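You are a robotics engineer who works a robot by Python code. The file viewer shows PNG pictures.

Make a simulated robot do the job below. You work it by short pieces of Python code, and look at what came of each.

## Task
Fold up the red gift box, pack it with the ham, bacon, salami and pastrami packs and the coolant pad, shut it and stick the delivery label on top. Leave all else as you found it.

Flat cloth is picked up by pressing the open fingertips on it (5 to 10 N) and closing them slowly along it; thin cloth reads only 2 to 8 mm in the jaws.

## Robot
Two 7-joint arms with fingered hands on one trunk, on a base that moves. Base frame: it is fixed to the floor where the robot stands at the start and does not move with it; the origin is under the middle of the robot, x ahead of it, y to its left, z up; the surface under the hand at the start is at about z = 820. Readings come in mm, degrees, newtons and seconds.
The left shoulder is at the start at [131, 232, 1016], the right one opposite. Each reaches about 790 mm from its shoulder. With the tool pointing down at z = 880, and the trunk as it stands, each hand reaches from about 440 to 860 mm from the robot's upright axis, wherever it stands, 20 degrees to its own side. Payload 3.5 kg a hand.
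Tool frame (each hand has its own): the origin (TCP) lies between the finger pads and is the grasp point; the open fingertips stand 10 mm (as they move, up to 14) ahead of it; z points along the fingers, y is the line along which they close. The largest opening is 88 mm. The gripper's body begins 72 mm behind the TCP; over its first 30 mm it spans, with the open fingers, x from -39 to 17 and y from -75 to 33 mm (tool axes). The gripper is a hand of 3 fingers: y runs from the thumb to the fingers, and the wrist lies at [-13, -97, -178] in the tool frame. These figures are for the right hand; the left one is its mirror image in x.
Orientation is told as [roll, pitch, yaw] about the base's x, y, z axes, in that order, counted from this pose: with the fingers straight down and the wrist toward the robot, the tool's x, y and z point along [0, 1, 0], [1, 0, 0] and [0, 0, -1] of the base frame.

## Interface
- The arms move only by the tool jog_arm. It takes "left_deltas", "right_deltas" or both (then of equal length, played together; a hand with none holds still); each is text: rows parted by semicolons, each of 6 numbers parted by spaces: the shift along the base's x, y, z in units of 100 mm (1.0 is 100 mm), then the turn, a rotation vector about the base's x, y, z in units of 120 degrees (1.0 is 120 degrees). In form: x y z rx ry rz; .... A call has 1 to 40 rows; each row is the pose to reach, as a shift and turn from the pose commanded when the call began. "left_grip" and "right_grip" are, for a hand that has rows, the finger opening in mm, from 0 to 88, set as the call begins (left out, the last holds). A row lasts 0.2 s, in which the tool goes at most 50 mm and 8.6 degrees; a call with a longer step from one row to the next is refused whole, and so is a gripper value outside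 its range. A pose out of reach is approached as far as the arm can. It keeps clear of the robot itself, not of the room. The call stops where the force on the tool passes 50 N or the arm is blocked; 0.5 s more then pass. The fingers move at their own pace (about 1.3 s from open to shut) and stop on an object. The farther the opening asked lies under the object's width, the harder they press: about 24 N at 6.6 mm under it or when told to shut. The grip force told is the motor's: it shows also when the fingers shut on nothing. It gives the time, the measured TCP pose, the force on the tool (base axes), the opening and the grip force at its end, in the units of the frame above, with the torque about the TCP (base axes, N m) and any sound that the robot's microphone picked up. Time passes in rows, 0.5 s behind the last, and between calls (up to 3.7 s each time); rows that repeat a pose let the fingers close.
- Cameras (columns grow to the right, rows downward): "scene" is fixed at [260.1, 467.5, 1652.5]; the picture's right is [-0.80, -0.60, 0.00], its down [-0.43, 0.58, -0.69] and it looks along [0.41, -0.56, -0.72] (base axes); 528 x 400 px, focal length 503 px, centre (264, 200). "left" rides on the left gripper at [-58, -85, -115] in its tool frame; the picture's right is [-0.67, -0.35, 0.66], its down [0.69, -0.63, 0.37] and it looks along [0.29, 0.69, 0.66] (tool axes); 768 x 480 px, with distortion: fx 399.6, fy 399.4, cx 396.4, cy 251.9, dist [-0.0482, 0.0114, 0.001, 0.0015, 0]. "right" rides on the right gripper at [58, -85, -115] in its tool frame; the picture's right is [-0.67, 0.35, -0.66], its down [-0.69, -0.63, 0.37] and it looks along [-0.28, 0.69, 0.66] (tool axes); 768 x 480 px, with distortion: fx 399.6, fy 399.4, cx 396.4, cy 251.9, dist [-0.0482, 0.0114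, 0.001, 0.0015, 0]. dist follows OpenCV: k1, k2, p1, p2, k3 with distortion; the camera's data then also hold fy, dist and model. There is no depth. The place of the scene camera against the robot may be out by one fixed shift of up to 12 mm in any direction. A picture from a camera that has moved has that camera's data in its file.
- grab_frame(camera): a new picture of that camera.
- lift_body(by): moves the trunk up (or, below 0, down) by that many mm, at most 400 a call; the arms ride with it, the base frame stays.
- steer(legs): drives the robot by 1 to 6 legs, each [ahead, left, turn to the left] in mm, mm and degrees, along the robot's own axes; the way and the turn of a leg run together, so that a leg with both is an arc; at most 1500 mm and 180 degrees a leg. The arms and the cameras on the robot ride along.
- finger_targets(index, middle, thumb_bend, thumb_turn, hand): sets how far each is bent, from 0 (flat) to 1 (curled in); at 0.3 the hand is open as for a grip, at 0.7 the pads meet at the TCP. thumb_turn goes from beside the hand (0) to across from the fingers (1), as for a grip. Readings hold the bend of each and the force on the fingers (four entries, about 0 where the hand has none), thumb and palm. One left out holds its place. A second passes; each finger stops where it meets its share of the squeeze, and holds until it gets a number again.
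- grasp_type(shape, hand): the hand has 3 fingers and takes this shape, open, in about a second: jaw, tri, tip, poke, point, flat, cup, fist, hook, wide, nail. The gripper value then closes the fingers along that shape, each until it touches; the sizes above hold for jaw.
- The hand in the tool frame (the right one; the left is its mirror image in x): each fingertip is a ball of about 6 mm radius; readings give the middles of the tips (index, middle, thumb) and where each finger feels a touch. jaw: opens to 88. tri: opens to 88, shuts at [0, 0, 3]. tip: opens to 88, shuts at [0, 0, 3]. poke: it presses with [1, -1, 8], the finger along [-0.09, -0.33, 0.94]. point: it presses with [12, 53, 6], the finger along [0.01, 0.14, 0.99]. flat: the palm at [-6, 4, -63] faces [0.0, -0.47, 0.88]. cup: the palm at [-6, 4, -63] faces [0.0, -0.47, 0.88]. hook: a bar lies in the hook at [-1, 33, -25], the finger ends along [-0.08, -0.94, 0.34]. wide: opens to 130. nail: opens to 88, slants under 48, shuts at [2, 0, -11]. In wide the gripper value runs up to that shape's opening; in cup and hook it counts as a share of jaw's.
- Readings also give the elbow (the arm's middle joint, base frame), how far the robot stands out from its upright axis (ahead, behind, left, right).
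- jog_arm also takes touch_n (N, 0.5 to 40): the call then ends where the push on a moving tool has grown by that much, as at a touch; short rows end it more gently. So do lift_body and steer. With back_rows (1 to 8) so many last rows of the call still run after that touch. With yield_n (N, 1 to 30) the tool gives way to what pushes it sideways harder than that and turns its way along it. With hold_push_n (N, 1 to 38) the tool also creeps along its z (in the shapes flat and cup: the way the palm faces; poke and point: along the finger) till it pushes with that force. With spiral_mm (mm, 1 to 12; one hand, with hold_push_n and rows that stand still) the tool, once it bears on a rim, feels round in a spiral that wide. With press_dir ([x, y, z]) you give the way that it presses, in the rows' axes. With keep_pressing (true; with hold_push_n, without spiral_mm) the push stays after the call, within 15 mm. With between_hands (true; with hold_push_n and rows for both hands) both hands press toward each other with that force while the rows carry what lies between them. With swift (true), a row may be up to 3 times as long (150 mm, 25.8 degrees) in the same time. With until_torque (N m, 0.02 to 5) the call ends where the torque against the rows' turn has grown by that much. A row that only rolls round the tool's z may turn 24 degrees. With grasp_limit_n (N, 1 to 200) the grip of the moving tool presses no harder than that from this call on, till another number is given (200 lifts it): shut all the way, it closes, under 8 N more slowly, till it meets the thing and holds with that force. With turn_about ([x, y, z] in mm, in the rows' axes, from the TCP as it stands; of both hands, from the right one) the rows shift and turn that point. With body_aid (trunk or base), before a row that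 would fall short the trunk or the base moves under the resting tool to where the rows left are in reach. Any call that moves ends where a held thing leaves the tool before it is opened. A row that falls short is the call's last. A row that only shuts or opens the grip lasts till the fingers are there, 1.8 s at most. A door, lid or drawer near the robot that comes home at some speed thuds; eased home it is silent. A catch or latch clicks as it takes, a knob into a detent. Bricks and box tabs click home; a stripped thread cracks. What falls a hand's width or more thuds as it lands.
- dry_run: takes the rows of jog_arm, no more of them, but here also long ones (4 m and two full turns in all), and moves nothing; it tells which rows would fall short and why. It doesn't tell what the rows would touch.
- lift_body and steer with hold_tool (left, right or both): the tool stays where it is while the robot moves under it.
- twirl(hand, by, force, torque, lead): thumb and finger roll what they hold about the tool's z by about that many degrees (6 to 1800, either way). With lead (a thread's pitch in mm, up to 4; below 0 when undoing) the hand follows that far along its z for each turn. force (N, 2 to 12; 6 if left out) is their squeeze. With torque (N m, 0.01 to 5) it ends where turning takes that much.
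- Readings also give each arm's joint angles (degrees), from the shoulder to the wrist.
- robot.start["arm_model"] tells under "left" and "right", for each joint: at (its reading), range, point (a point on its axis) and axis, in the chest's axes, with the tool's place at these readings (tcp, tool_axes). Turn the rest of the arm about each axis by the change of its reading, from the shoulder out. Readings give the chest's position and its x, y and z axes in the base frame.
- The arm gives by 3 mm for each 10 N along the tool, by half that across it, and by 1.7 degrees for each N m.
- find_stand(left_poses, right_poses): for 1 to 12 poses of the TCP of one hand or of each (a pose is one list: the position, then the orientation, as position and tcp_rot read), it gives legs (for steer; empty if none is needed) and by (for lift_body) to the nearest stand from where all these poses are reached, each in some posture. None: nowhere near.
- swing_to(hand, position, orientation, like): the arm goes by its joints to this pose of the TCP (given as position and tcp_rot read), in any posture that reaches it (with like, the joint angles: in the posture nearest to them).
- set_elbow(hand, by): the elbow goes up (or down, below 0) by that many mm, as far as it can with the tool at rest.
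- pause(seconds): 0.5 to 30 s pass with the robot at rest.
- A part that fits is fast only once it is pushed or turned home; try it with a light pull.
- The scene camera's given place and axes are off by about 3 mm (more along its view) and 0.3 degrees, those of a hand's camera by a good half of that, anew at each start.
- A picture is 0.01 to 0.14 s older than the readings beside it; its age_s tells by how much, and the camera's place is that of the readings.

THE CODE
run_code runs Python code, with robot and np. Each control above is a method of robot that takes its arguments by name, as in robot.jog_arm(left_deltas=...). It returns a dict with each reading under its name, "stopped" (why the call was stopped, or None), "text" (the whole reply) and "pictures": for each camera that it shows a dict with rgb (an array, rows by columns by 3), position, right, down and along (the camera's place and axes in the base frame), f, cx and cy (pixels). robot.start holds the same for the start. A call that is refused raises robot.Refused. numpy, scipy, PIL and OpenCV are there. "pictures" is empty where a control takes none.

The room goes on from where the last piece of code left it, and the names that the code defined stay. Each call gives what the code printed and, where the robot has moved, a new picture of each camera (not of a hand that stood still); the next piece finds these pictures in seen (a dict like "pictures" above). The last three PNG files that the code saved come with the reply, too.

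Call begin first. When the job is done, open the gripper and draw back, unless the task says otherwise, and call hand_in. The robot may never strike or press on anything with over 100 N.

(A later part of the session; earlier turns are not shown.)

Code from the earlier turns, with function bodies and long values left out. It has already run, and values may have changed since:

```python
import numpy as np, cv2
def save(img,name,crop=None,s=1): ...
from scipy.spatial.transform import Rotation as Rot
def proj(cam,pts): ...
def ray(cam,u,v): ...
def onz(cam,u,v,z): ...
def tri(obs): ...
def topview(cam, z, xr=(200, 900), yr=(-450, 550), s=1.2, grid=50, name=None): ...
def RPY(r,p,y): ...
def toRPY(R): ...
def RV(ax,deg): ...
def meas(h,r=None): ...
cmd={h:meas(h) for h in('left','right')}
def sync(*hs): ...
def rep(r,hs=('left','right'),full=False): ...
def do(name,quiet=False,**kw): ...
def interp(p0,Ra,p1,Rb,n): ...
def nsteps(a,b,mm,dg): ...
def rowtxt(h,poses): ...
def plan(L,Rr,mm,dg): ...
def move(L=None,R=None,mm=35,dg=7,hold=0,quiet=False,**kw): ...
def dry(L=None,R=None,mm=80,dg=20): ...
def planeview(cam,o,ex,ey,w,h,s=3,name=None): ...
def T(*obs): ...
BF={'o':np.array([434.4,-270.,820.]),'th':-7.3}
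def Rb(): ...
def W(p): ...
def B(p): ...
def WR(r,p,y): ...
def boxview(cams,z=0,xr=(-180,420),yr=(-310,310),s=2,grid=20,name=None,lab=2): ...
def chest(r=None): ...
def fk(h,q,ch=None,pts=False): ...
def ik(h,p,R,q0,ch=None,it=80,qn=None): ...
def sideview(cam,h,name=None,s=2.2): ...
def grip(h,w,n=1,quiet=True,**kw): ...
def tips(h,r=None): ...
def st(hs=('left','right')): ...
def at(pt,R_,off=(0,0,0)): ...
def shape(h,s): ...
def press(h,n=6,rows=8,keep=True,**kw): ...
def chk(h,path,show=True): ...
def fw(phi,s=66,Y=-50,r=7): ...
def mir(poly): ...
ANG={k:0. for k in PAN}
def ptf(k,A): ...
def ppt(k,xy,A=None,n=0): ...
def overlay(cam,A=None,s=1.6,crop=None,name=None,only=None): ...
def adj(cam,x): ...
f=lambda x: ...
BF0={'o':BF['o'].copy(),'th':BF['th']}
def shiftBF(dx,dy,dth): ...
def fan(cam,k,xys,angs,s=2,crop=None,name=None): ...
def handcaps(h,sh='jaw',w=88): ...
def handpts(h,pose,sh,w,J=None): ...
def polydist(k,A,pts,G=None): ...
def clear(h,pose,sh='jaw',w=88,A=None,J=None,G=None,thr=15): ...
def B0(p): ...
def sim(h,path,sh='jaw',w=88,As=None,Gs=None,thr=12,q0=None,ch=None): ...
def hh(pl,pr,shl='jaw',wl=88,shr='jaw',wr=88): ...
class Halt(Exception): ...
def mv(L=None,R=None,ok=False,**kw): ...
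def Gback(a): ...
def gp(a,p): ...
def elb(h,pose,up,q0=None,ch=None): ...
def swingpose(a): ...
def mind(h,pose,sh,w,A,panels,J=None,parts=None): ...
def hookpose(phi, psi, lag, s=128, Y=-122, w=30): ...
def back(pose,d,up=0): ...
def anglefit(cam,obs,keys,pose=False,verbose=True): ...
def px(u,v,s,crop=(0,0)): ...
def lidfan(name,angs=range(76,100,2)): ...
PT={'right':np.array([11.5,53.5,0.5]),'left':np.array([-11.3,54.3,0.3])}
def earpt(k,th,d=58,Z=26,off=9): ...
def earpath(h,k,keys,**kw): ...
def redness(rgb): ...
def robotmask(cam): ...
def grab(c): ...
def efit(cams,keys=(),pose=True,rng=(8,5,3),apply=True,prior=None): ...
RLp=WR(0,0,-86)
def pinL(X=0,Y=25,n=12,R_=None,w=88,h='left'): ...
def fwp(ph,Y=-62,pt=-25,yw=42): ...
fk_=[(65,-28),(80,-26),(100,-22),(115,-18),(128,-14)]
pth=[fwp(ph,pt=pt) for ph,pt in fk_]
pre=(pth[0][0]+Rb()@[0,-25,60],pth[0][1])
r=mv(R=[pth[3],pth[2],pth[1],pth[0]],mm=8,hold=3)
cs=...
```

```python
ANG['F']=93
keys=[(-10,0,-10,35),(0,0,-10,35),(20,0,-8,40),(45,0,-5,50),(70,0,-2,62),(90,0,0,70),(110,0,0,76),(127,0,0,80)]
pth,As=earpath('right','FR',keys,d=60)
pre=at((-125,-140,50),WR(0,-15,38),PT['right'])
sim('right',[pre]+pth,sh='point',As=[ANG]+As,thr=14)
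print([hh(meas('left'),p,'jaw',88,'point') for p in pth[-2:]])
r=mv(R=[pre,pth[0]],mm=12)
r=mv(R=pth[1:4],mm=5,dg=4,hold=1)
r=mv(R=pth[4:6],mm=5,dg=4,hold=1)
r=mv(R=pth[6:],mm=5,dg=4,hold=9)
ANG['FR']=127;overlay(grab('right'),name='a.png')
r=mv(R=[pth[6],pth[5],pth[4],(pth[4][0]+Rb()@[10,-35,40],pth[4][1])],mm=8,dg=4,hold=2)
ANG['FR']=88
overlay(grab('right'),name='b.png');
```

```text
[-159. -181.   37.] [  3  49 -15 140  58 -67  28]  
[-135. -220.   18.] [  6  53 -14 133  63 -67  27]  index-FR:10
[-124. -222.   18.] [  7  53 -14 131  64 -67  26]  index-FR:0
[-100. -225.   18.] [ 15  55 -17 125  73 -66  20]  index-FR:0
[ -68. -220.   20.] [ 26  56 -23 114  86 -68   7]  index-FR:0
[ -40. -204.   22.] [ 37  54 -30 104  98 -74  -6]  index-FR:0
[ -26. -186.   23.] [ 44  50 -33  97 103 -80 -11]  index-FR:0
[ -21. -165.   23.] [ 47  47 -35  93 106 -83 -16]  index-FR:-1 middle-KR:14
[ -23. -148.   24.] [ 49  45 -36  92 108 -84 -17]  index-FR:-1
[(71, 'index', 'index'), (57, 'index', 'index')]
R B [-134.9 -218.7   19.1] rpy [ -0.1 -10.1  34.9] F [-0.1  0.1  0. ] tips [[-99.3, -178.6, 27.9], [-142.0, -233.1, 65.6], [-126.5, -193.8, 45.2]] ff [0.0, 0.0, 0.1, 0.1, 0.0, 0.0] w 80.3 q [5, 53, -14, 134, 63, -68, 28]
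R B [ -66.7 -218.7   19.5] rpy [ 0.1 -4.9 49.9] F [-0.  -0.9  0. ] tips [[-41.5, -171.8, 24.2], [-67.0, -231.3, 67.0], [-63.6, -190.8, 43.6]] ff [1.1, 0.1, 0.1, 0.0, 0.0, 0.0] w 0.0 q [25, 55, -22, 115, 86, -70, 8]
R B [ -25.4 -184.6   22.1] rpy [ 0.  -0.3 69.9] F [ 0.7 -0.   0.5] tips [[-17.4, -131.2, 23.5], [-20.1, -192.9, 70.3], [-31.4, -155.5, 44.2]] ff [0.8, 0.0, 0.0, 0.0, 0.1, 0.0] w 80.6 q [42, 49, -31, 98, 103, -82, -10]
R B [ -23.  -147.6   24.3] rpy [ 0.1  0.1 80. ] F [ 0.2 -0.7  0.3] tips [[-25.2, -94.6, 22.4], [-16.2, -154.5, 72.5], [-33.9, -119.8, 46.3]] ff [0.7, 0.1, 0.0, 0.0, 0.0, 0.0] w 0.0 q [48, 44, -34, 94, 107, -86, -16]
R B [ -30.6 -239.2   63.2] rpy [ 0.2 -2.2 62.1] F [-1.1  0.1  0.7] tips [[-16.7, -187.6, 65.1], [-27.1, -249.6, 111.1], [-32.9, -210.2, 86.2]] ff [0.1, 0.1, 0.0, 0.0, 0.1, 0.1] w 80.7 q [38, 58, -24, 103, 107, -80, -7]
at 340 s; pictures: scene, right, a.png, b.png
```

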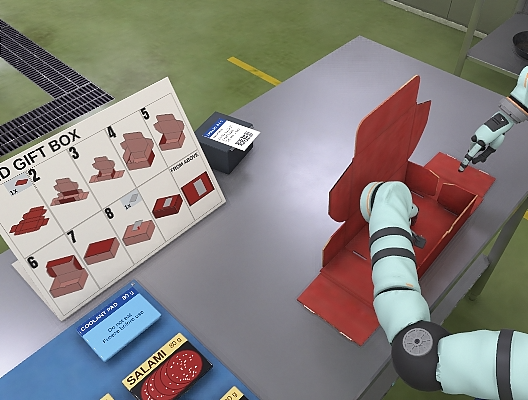

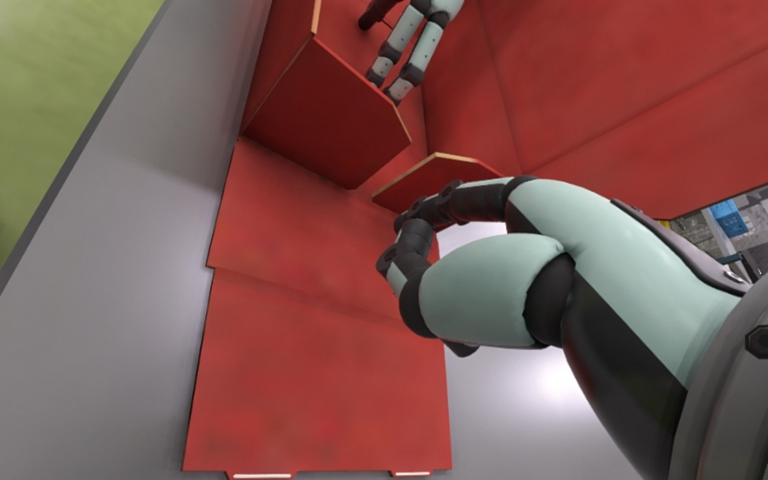

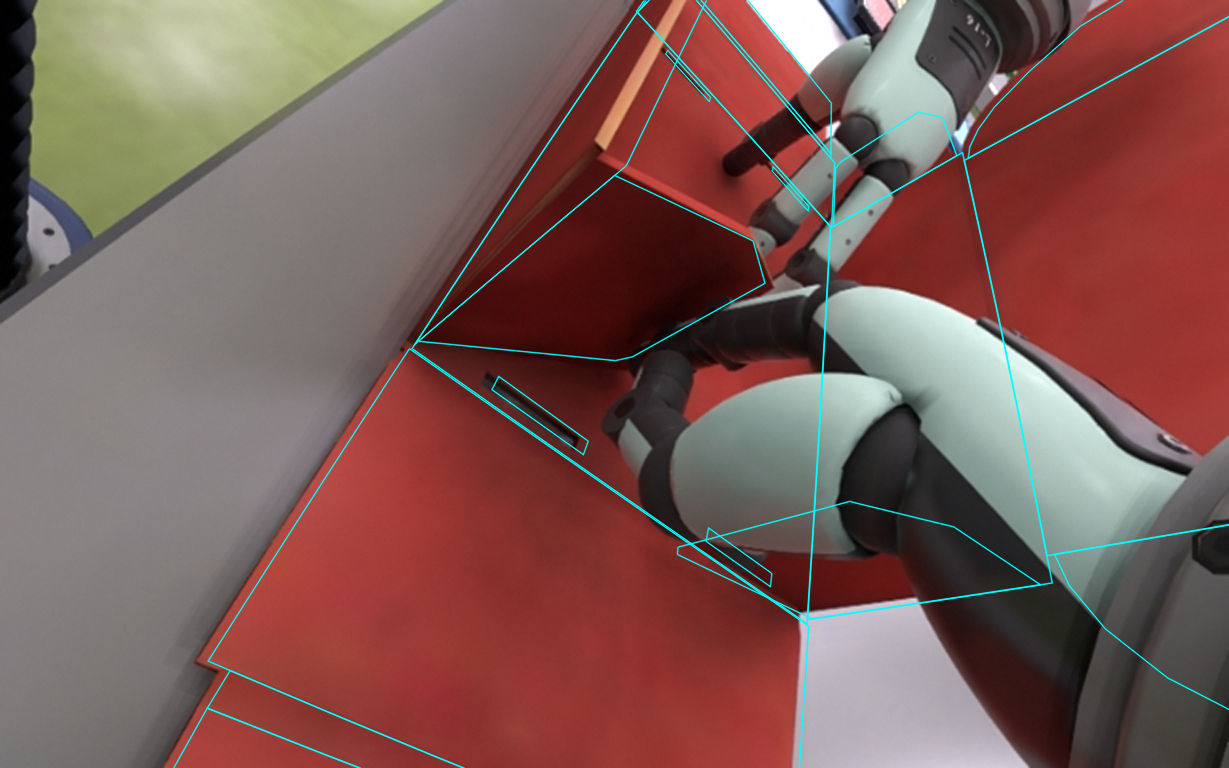

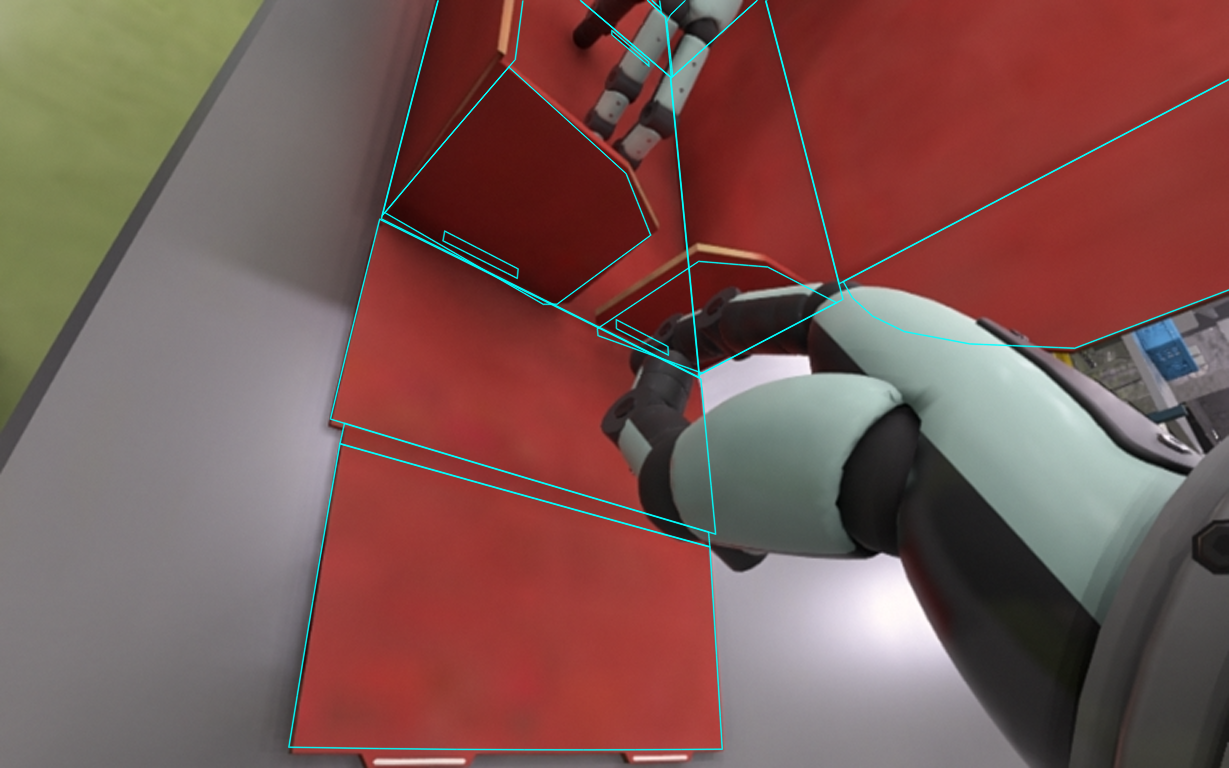

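```python
ANG.update(F=91,FR=88,KR=86)
sync('left')
r=mv(L=[at((0,25,110),RLp),at((-10,200,130),WR(0,-5,-70))],R=at((-20,-230,120),WR(0,0,70)),mm=25)
shape('right','jaw');r=shape('left','point');print(r['left_fingertips'])
RRp=WR(0,0,86)
print(clear('right',at((0,-20,11),RRp),thr=25))
r=mv(R=at((0,-20,110),RRp),right_grip=88)
cs=[grab(c) for c in('scene','left','right')];efit(cs,['K','lid','KL','FL'])
pinL(0,-20,12,RRp,h='right')
keys=[(-8,0,-5,80),(0,0,-5,80),(20,0,-5,78),(45,0,-3,72),(70,0,0,66),(90,0,0,60),(110,0,0,55),(127,0,0,50)]
pth,As=earpath('left','KL',keys,d=61)
pre=(pth[0][0]+Rb()@[0,45,25],pth[0][1])
sim('left',[at((70,285,110),WR(0,-5,-80)),pre]+pth,sh='point',As=[ANG,ANG]+As,thr=14)
print([hh(p,meas('right'),'point') for p in pth[-3:]])
dry(L=[at((70,285,110),WR(0,-5,-80)),pre]+pth)
overlay(cs[2],name='a.png');
```

```text
L B [ -9.5 201.3 124.2] rpy [ -0.5  -3.8 -70.3] F [-0.2 -1.1  0.3] tips [[2.1, 154.0, 124.2], [15.9, 158.3, 123.8], [-26.6, 248.3, 119.7]] ff [0.1, 0.0, 0.0, 0.0, 0.0, 0.0] w 82.4 q [55, 69, -40, 102, 122, -72, -13]
R B [ -19.8 -229.2  119.5] rpy [ 0.2  0.  70. ] F [-0.1 -0.3  0.1] tips [[-13.1, -176.2, 119.4], [-14.2, -237.3, 167.7], [-25.7, -200.0, 141.6]] ff [0.1, 0.0, 0.1, 0.0, 0.0, 0.0] w 80.7 q [50, 60, -27, 100, 119, -90, -6]
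[[-11.4, 53.5, 0.1], [8.9, -7.3, -44.3], [-16.5, 28.8, -22.7]]
index-floor:-1 middle-floor:-1 thumb-floor:0 index-table:2 middle-table:2 thumb-table:3
R B [ -2.8 -20.3 107.9] rpy [-0.1  0.2 85.9] F [-0.1  0.2 -0.1] tips [[-4.5, 29.7, 105.1], [9.8, 29.3, 104.2], [-7.5, -70.9, 107.7]] ff [0.1, 0.0, 0.0, 0.0, 0.0, 0.0] w 83.3 q [68, 32, -42, 86, 110, -91, -5]
fit {'K': 87.3, 'lid': -1.4, 'KL': 5.8, 'FL': 1.2} pose [-0.2  0.2  0.2] rms 0.60 {'floor': 26, 'F': 36, 'FR': 6, 'KR': 1, 'lid': 4, 'tuck': 50, 'DL': 11, 'DR': 20, 'TL': 6, 'IL': 63, 'SR': 21, 'TR': 3, 'IR': 29, 'FL': 17, 'KL': 2, 'SL': 1}
R B [  0.7 -18.7  26. ] rpy [-0.1  0.1 85.8] F [-0.9 -0.4 -1.1] tips [[-0.9, 31.2, 23.3], [13.4, 30.9, 22.4], [-4.1, -69.3, 25.7]] ff [0.1, 0.0, 0.0, 0.1, 0.0, 0.1] w 83.3 q [60, 27, -42, 80, 101, -85, -15]
["stopped in row 6 (right hand): the force on the tool changed by as much as was asked; the commanded pose now lies on the row's line, as far along as the tool got"]
R B [  0.6 -18.2  12.4] rpy [ 0.1  0.  85.7] F [0.2 0.  0.2] tips [[-1.0, 31.7, 9.8], [13.3, 31.4, 8.9], [-4.4, -68.8, 12.0]] ff [0.0, 0.3, 0.1, 0.0, 0.1, 0.0] w 83.3 q [59, 26, -42, 79, 100, -84, -17]
R B [  1.  -18.9  11.4] rpy [-0.3 -1.  85.8] F [-0.9 -2.1 13.5] tips [[-0.6, 31.1, 9.6], [13.7, 30.8, 8.8], [-2.4, -68.1, 9.7]] ff [0.0, 13.4, 0.1, 0.1, 0.3, 0.1] w 82.3 q [59, 26, -42, 78, 100, -83, -18]
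[ 70. 285. 110.] [ 64  58 -40  61 140 -95 -41]  
[101. 282.  46.] [ 67  46 -41  39 136 -95 -54]  
[101. 237.  21.] [ 65  43 -42  43 131 -88 -53]  index-KL:5 thumb-KL:7
[ 93. 239.  21.] [ 63  45 -42  48 131 -87 -51]  index-KL:-3 thumb-KL:8
[ 69. 238.  22.] [ 58  50 -42  62 129 -82 -46]  index-KL:-1 thumb-KL:11
[ 39. 227.  25.] [ 53  57 -44  78 121 -71 -34]  index-KL:0
[ 16. 206.  29.] [ 54  60 -48  90 111 -65 -18]  index-KL:0
[  4. 184.  29.] [ 54  61 -51  97 101 -60  -4]  index-KL:0
[ -0. 161.  29.] [ 55  60 -53 101  92 -58   9]  index-KL:0
[  2. 142.  29.] [ 57  58 -55 102  84 -59  21]  index-KL:0
[(88, 'index', 'middle'), (67, 'index', 'middle'), (50, 'index', 'middle')]
every row is in reach
left fingertips at the last pose, as now bent (base frame): [[471.0, -172.0, 839.0], [455.0, -116.0, 890.0], [454.0, -155.0, 864.0]]
at 353 s; pictures: scene, right, left, a.png
```

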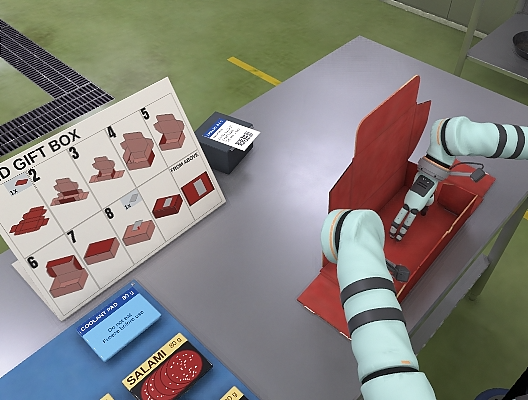

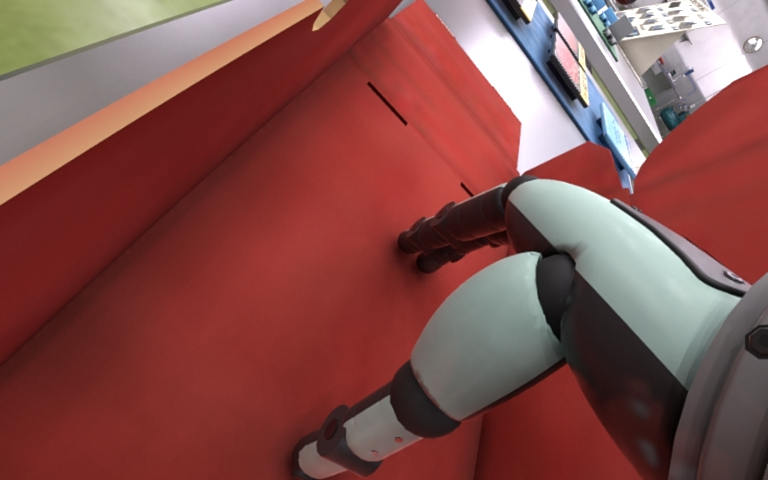

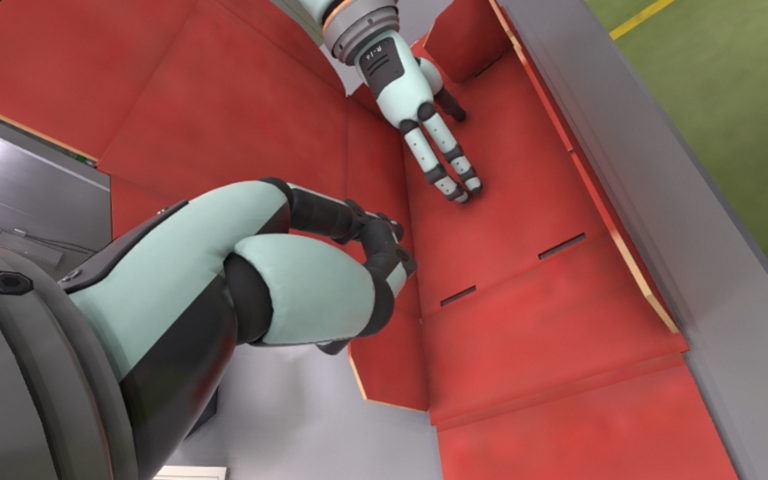

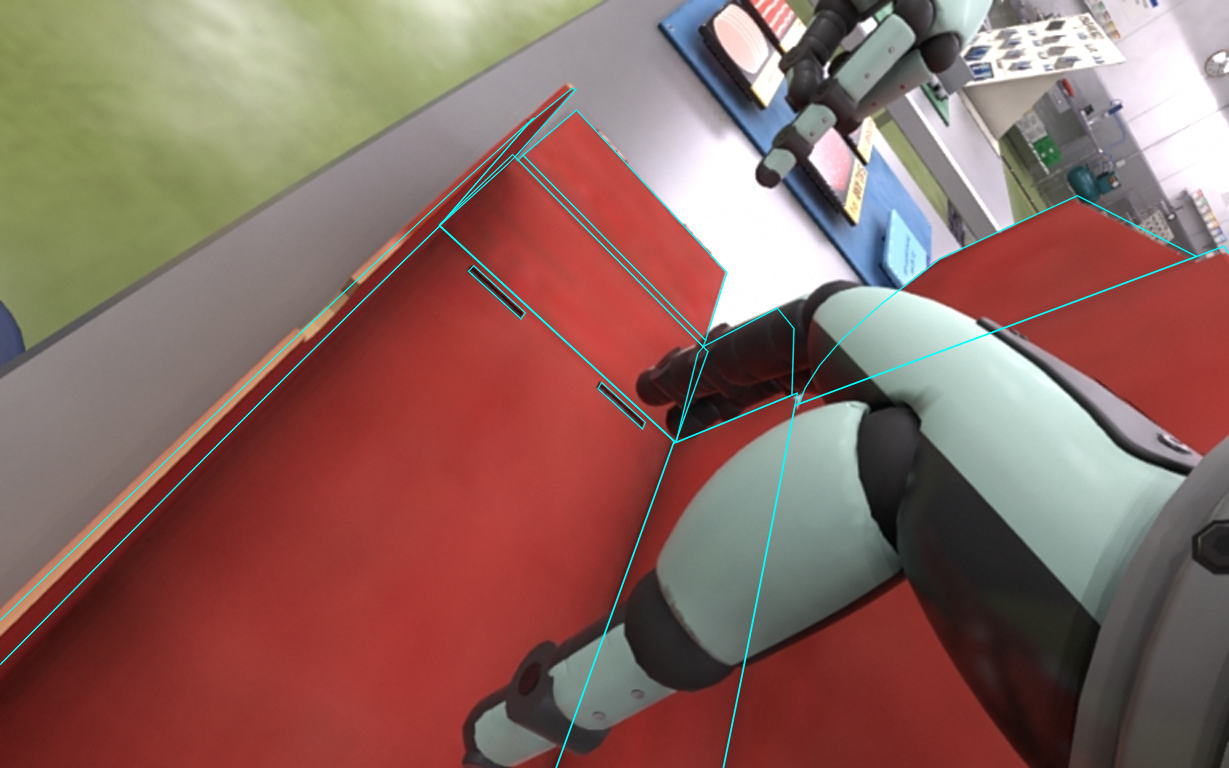

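```python
ANG['KL']=0;ANG['FL']=0
pth,As=earpath('left','KL',keys,d=61)
r=mv(L=[at((70,285,110),WR(0,-5,-80)),pre],mm=25)
r=mv(L=pth[:4],mm=6,dg=4,hold=1)
r=mv(L=pth[4:],mm=5,dg=4,hold=8);st(['right'])
ANG['KL']=127;overlay(grab('left'),name='a.png')
r=mv(L=[pth[6],pth[5],pth[4],(pth[4][0]+Rb()@[0,40,60],pth[4][1])],mm=8,dg=4,hold=2)
ANG['KL']=88
overlay(grab('left'),name='b.png')
keys=[(-10,0,-10,35),(0,0,-10,35),(20,0,-8,40),(45,0,-5,50),(70,0,-2,62),(90,0,0,70),(110,0,0,76),(127,0,0,80)]
pth,As=earpath('left','FL',keys,d=60)
pre=[at((-60,235,110),WR(0,-5,-50),PT['left']),at((-112,215,70),WR(0,-10,-38),PT['left'])]
sim('left',pre+pth,sh='point',As=[ANG,ANG]+As,thr=14);dry(L=pre+pth)
```

```text
L B [101.  281.1  37.2] rpy [ -0.7  -3.9 -80.4] F [1.4 0.1 0.4] tips [[98.3, 230.0, 38.8], [107.7, 292.5, 85.4], [90.2, 254.8, 60.8]] ff [0.0, 0.0, 0.0, 0.0, 0.0, 0.1] w 0.0 q [66, 46, -40, 41, 134, -96, -52]
Traceback (most recent call last):
  File "code58", line 4, in <module>
    r=mv(L=[at((70,285,110),WR(0,-5,-80)),pre],mm=25)
  File "code29", line 11, in mv
    if not ok and 'touch_n' not in kw and (r['stopped'] or 'OFF' in buf.getvalue()): raise Halt(str(r['stopped'])+' '+buf.getvalue()[:30])
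                                                                                     ^^^^^^^^^^^^^^^^^^^^^^^^^^^^^^^^^^^^^^^^^^^^^^^^^^^^^
Halt: None OFF left 8.6 1.4
t: 355.1
left
at 355 s; pictures: scene, left
```

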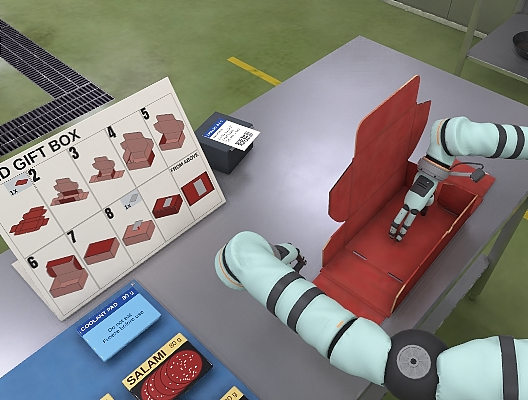

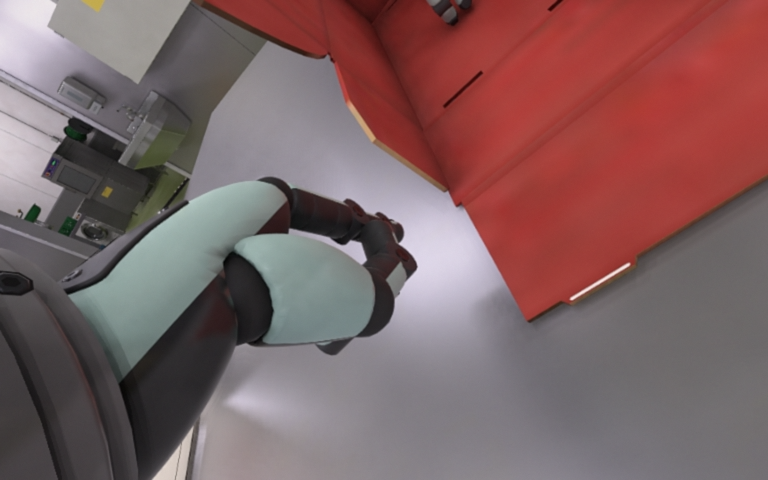

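```python
def mv(L=None,R=None,ok=False,**kw):
    want={h:(w if isinstance(w,tuple) else w[-1]) for h,w in(('left',L),('right',R)) if w is not None}
    import io,contextlib
    buf=io.StringIO()
    with contextlib.redirect_stdout(buf): r=move(L,R,quiet=True,**kw)
    extra=[l[:200] for l in r['text'].split('\n') if not l.startswith(('left_','right_','t:','trunk travel','robot x','stands out','chest ','left joints allow','right joints allow'))]
    if extra: print(extra)
    st(list(want));bad=r['stopped'] or 'out of reach' in r['text']
    for h in want:
        e=np.linalg.norm(meas(h)[0]-cmd[h][0]);ea=np.degrees(Rot.from_matrix(meas(h)[1]@cmd[h][1].T).magnitude())
        if bad or (np.linalg.norm(r[h+'_contact_force'])<1.6 and (e>2.6 or ea>1)): sync(h)
    if not ok and 'touch_n' not in kw and bad: raise Halt(str(r['stopped']))
    return r
r=mv(L=pth[:4],mm=6,dg=4,hold=1)
r=mv(L=pth[4:],mm=5,dg=4,hold=8);st(['right'])
ANG['KL']=127;overlay(grab('left'),name='a.png')
r=mv(L=[pth[6],pth[5],pth[4],(pth[4][0]+Rb()@[0,40,60],pth[4][1])],mm=8,dg=4,hold=2)
ANG['KL']=88
overlay(grab('left'),name='b.png')
keys=[(-10,0,-10,35),(0,0,-10,35),(20,0,-8,40),(45,0,-5,50),(70,0,-2,62),(90,0,0,70),(110,0,0,76),(127,0,0,80)]
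pth,As=earpath('left','FL',keys,d=60)
pre=[at((-60,235,110),WR(0,-5,-50),PT['left']),at((-112,215,70),WR(0,-10,-38),PT['left'])]
sim('left',pre+pth,sh='point',As=[ANG,ANG]+As,thr=14);dry(L=pre+pth)
```

```text
L B [ 39.7 230.4  25.1] rpy [  0.4  -3.  -71.8] F [0.6 0.1 1.8] tips [[44.8, 176.2, 28.6], [43.9, 241.7, 73.6], [32.6, 202.3, 48.0]] ff [1.1, 0.1, 0.0, 0.1, 0.0, 0.0] w 80.6 q [52, 58, -42, 81, 120, -72, -32]
L B [  1.7 143.   31.5] rpy [  0.1   0.  -49.8] F [-0.4  0.5  0.1] tips [[27.2, 95.2, 31.5], [3.3, 153.3, 80.4], [6.6, 113.5, 53.2]] ff [0.8, 0.0, 0.0, 0.0, 0.0, 0.0] w 0.1 q [54, 57, -51, 104, 84, -62, 22]
R B [  0.8 -18.6  11.7] rpy [-0.4 -1.2 85.8] F [-1.6 -0.8 10.6] tips [[-0.8, 31.4, 10.1], [13.1, 31.0, 8.9], [-3.3, -68.7, 10.0]] ff [0.0, 11.3, 0.1, 0.1, 0.1, 0.1] w 81.3 q [59, 26, -42, 78, 100, -83, -18]
L B [ 15.8 246.   88.5] rpy [  0.2   0.  -66.2] F [ 0.1 -1.   0. ] tips [[26.7, 192.9, 88.5], [20.1, 255.3, 137.4], [12.1, 216.3, 110.1]] ff [0.0, 0.1, 0.1, 0.0, 0.0, 0.1] w 0.1 q [54, 68, -42, 93, 120, -72, -18]
[-86. 284. 106.] [ 30  95 -32 121 111 -42  -7]  
[-147.  257.   61.] [  8  97 -27 138  51 -27  46]  
[-136.  220.   17.] [ 13  78 -32 136  46 -46  49]  index-FL:11
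[-126.  222.   17.] [ 15  77 -33 134  48 -45  48]  index-FL:1
[-101.  225.   19.] [ 26  79 -40 128  60 -41  36]  index-FL:1
[-70. 220.  21.] [ 40  78 -51 118  82 -40  12]  index-FL:1
[-42. 205.  23.] [ 50  72 -55 108 102 -49  -9]  index-FL:0
[-28. 186.  25.] [ 55  66 -56 101 109 -57 -16]  index-FL:0
[-22. 166.  25.] [ 58  62 -57  98 113 -61 -21]  index-FL:0
[-25. 149.  25.] [ 59  60 -57  97 114 -63 -23]  index-FL:0
every row is in reach
left fingertips at the last pose, as now bent (base frame): [[419.0, -170.0, 844.0], [433.0, -109.0, 893.0], [413.0, -143.0, 866.0]]
at 374 s; pictures: scene, left, a.png, b.png
```

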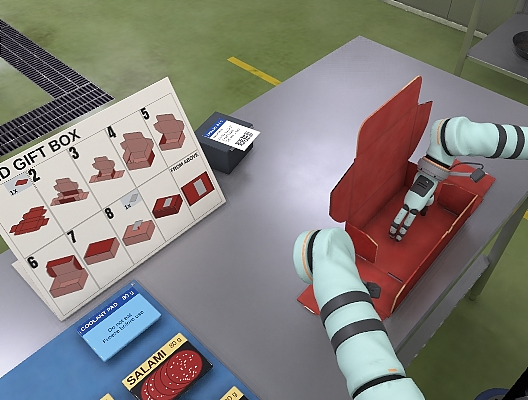

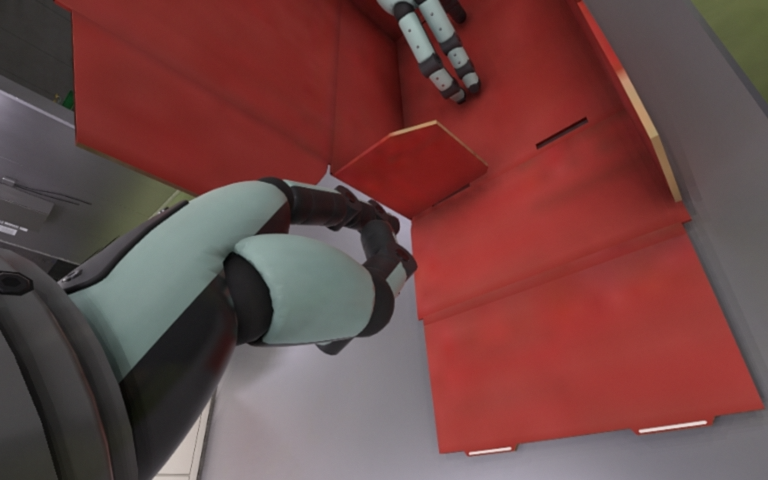

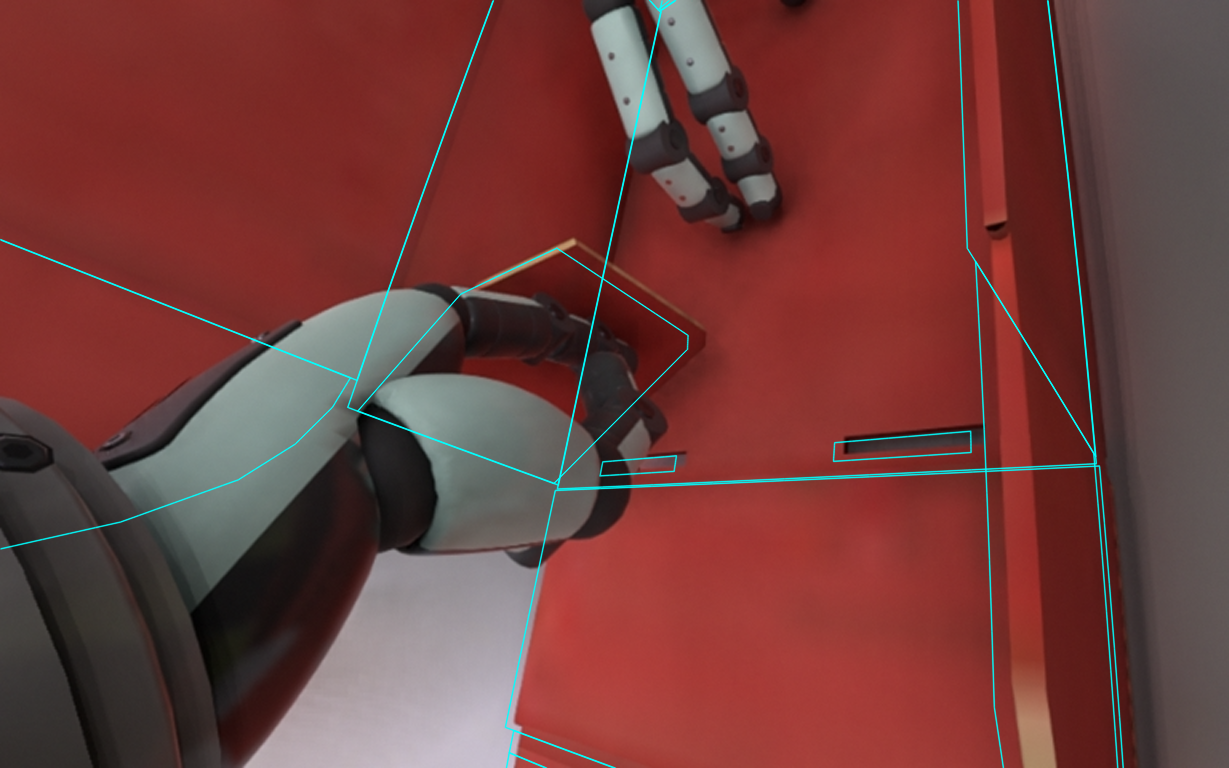

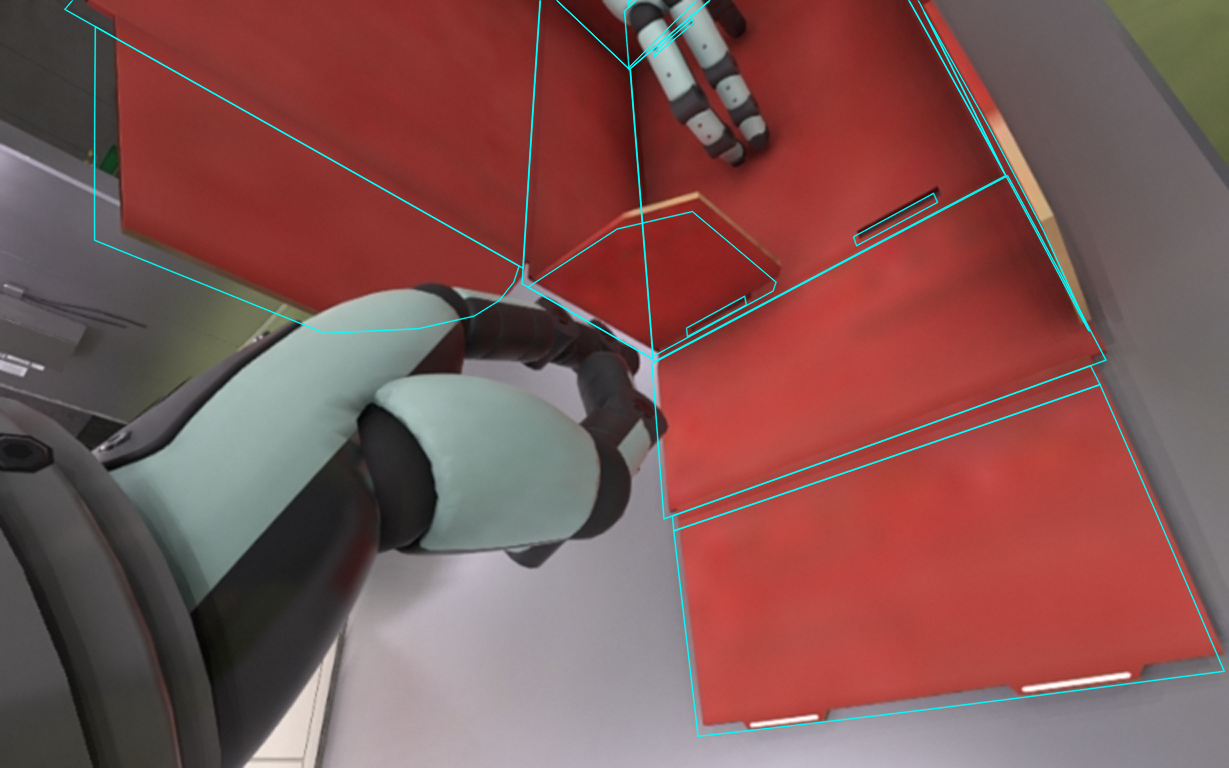

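```python
r=mv(L=pre,mm=20)
r=mv(L=pth[:4],mm=6,dg=4,hold=1)
r=mv(L=pth[4:],mm=5,dg=4,hold=7);st(['right'])
r=mv(L=[pth[6],pth[5],pth[4],(pth[4][0]+Rb()@[15,40,80],WR(0,0,-75))],mm=8,dg=4,hold=2)
ANG['FL']=88;ANG['KL']=90
cs=[grab(c) for c in('scene','left','right')];efit(cs,['K','lid','F'])
overlay(cs[0],s=3.2,crop=(220,60,528,360),name='a.png');overlay(cs[1],name='b.png');overlay(cs[2],name='c.png');
```

```text
L B [-146.5  256.9   59.7] rpy [  0.1  -9.7 -37.9] F [-0.1 -0.2 -0.6] tips [[-112.3, 215.8, 68.6], [-153.5, 272.2, 106.8], [-138.8, 231.5, 85.4]] ff [0.0, 0.0, 0.0, 0.0, 0.0, 0.0] w 0.1 q [9, 98, -28, 139, 50, -27, 47]
L B [-71.4 218.1  20.4] rpy [  0.1  -5.1 -49.8] F [-0.4  0.1 -0.9] tips [[-45.6, 170.6, 24.5], [-72.6, 231.6, 68.5], [-67.8, 190.1, 44.3]] ff [1.0, 0.0, 0.0, 0.0, 0.0, 0.1] w 80.7 q [39, 78, -49, 119, 81, -41, 13]
L B [-21.6 152.3  25.1] rpy [  0.    0.  -80.2] F [-0.5  1.6 -1. ] tips [[-24.5, 97.3, 24.5], [-15.0, 160.4, 74.0], [-32.3, 124.4, 46.8]] ff [0.7, 0.0, 0.0, 0.0, 0.0, 0.0] w 0.0 q [57, 59, -55, 97, 114, -65, -22]
R B [  1.3 -17.3  10.8] rpy [-0.4 -1.1 85.8] F [ 0.2 -0.3 11.9] tips [[-0.3, 32.7, 9.1], [14.1, 32.3, 8.4], [-2.8, -67.4, 9.2]] ff [0.0, 11.8, 0.0, 0.1, 0.3, 0.1] w 80.9 q [59, 26, -42, 78, 100, -83, -18]
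L B [-23.6 245.4 101.9] rpy [  0.    0.1 -75. ] F [0.2 0.2 0.2] tips [[-21.5, 190.4, 101.2], [-17.7, 253.9, 150.8], [-31.7, 216.6, 123.6]] ff [0.0, 0.0, 0.0, 0.0, 0.1, 0.0] w 0.0 q [56, 76, -47, 100, 129, -71, -25]
fit {'K': 85.6, 'lid': 1.8, 'F': 85.9} pose [-0.6 -2.3  0.4] rms 0.84 {'floor': 34, 'F': 76, 'FL': 6, 'FR': 8, 'lid': 4, 'tuck': 49, 'DL': 17, 'DR': 13, 'IL': 43, 'SR': 13, 'TR': 3, 'IR': 1, 'KR': 2, 'SL': 14, 'TL': 5, 'KL': 1}
at 394 s; pictures: scene, left, a.png, b.png, c.png
```

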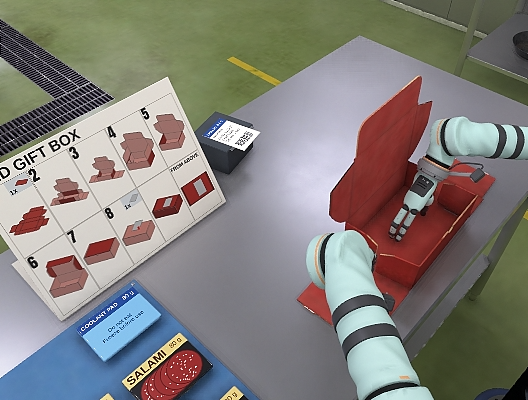

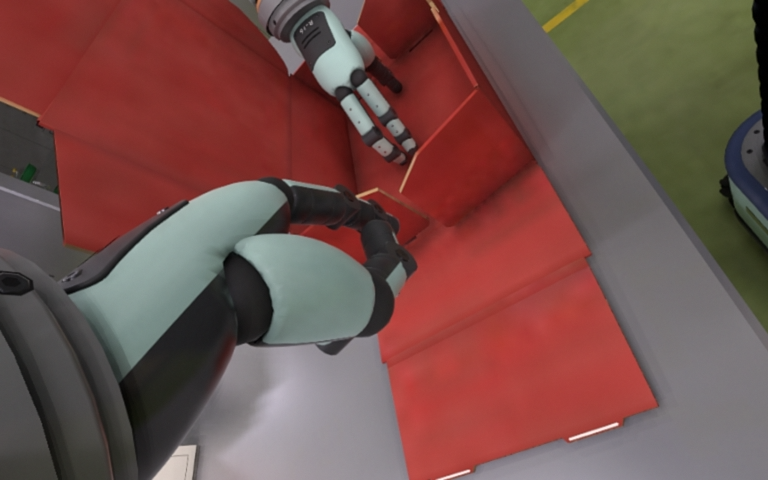

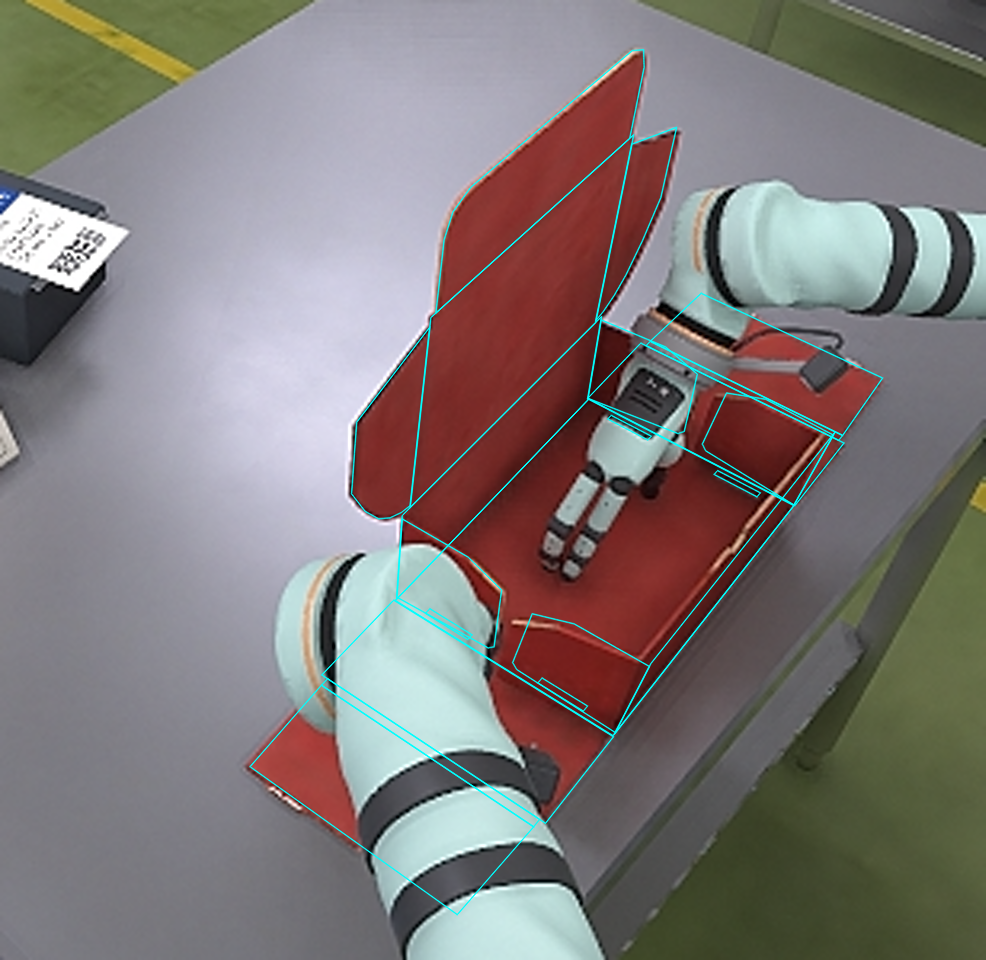

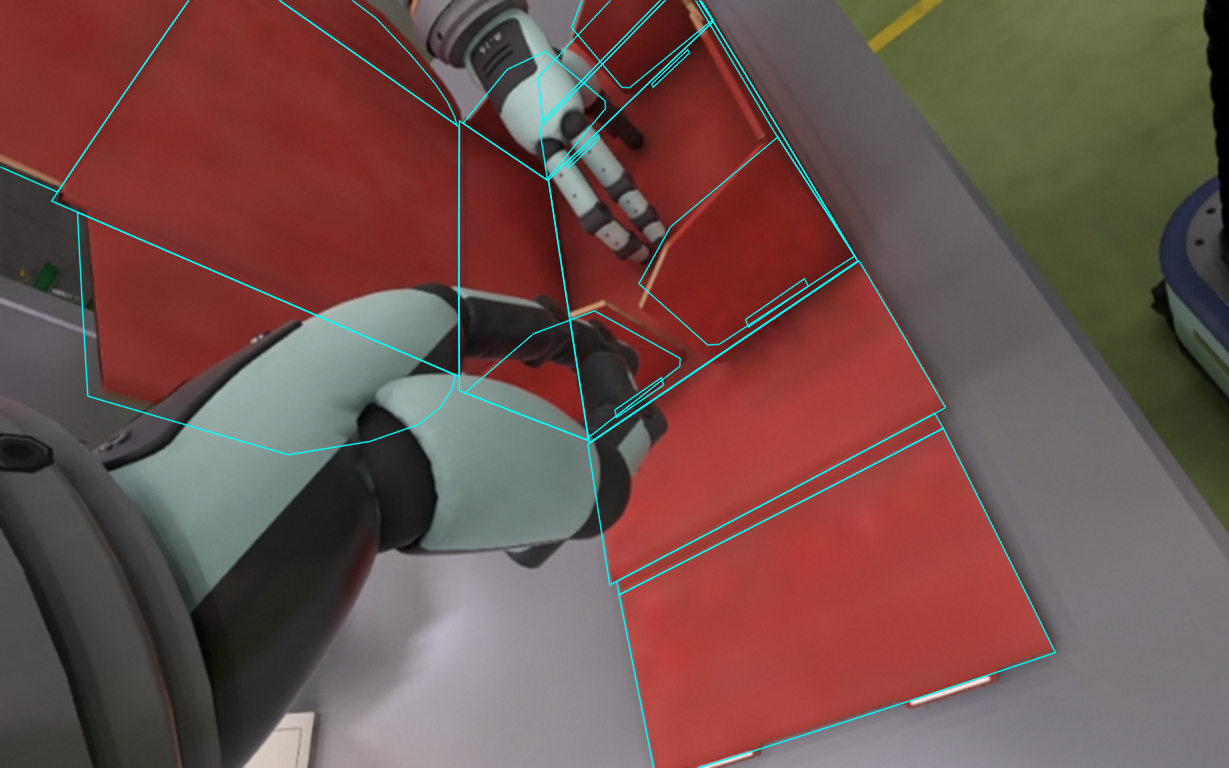

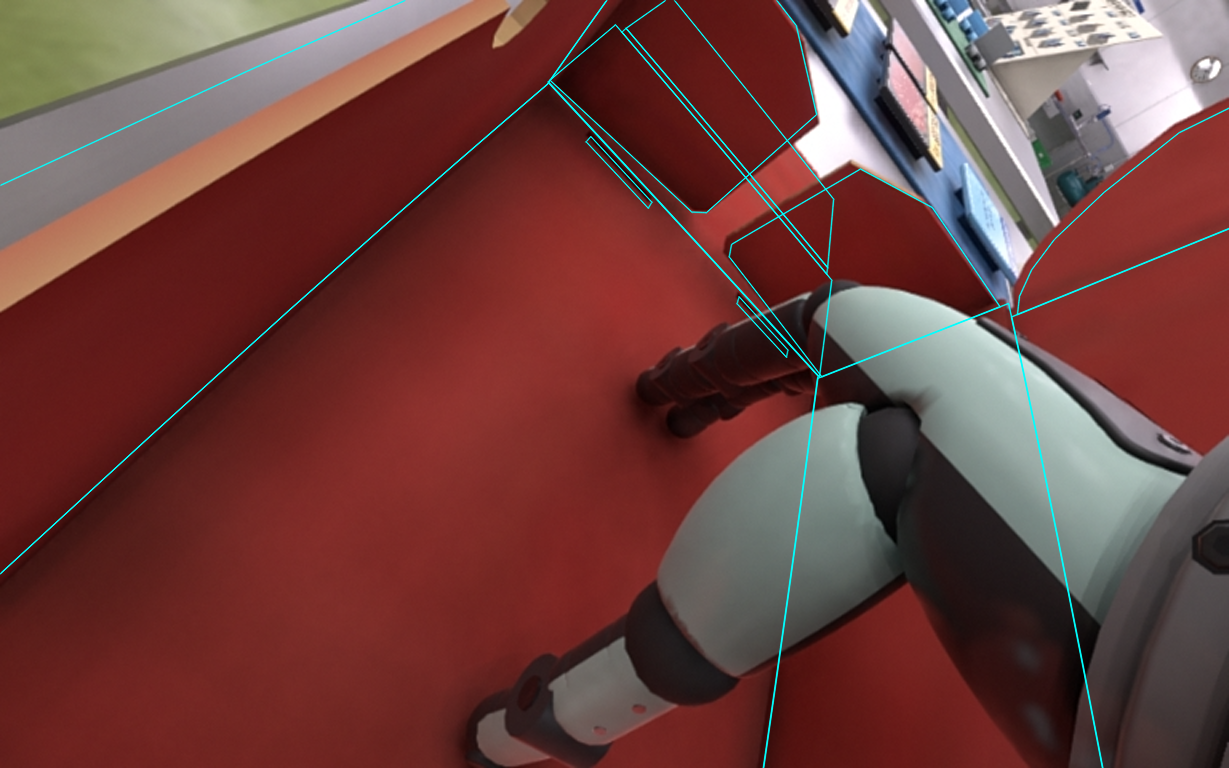

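```python
ANG.update(FL=80,F=91,K=87.3,lid=-1)
efit(cs,['K','lid','FL'])
print(B0(BF['o']),BF['th']-BF0['th'])
sync('right')
p,R_=cmd['right']
Rt=Rb()@RV([1,0,0],2.5)@Rb().T@R_
r=mv(R=(p,Rt),hold_push_n=7,press_dir=[0,0,-1],hold=6,keep_pressing=True)
p,R_=meas('right')
d=RV([0,0,1],BF0['th'])@np.array([-78,0,0.])
r=mv(R=(p+d,RV([0,0,1],-2.5)@R_),mm=5,hold_push_n=7,press_dir=[0,0,-1],hold=2)
BF['o']=BF['o']+d;BF['th']-=2
cs=[grab(c) for c in('scene','left','right')]
overlay(cs[0],s=3.2,crop=(220,60,528,400),name='a.png');overlay(cs[2],name='c.png');
```

```text
fit {'K': 85.4, 'lid': 2.1, 'FL': 81.3} pose [ 0.2 -0.   0.1] rms 0.80 {'floor': 35, 'F': 61, 'FR': 4, 'KR': 3, 'lid': 2, 'tuck': 49, 'DL': 16, 'DR': 13, 'IL': 44, 'SR': 13, 'TR': 3, 'IR': 1, 'SL': 12, 'TL': 5, 'FL': 1, 'KL': 1}
[1.8 1.6 0. ] 2.9310332539778994
R B [  1.3 -16.3  12.2] rpy [ 0.3 -1.8 85.3] F [-0.7 -2.4  7.2] tips [[0.1, 33.7, 11.2], [14.6, 32.1, 10.4], [-3.6, -64.4, 9.1]] ff [0.0, 0.6, 0.0, 0.0, 6.5, 0.0] w 81.1 q [58, 26, -41, 78, 101, -83, -19]
R B [-74.6 -12.2  10.8] rpy [ 0.1 -1.8 83.2] F [ 2.6 -0.3  6.6] tips [[-74.0, 37.8, 9.8], [-59.6, 35.7, 9.5], [-81.1, -58.6, 9.5]] ff [0.1, 0.0, 0.0, 0.0, 7.8, 0.0] w 77.9 q [50, 32, -45, 101, 92, -81, -3]
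at 403 s; pictures: scene, right, a.png, c.png
```

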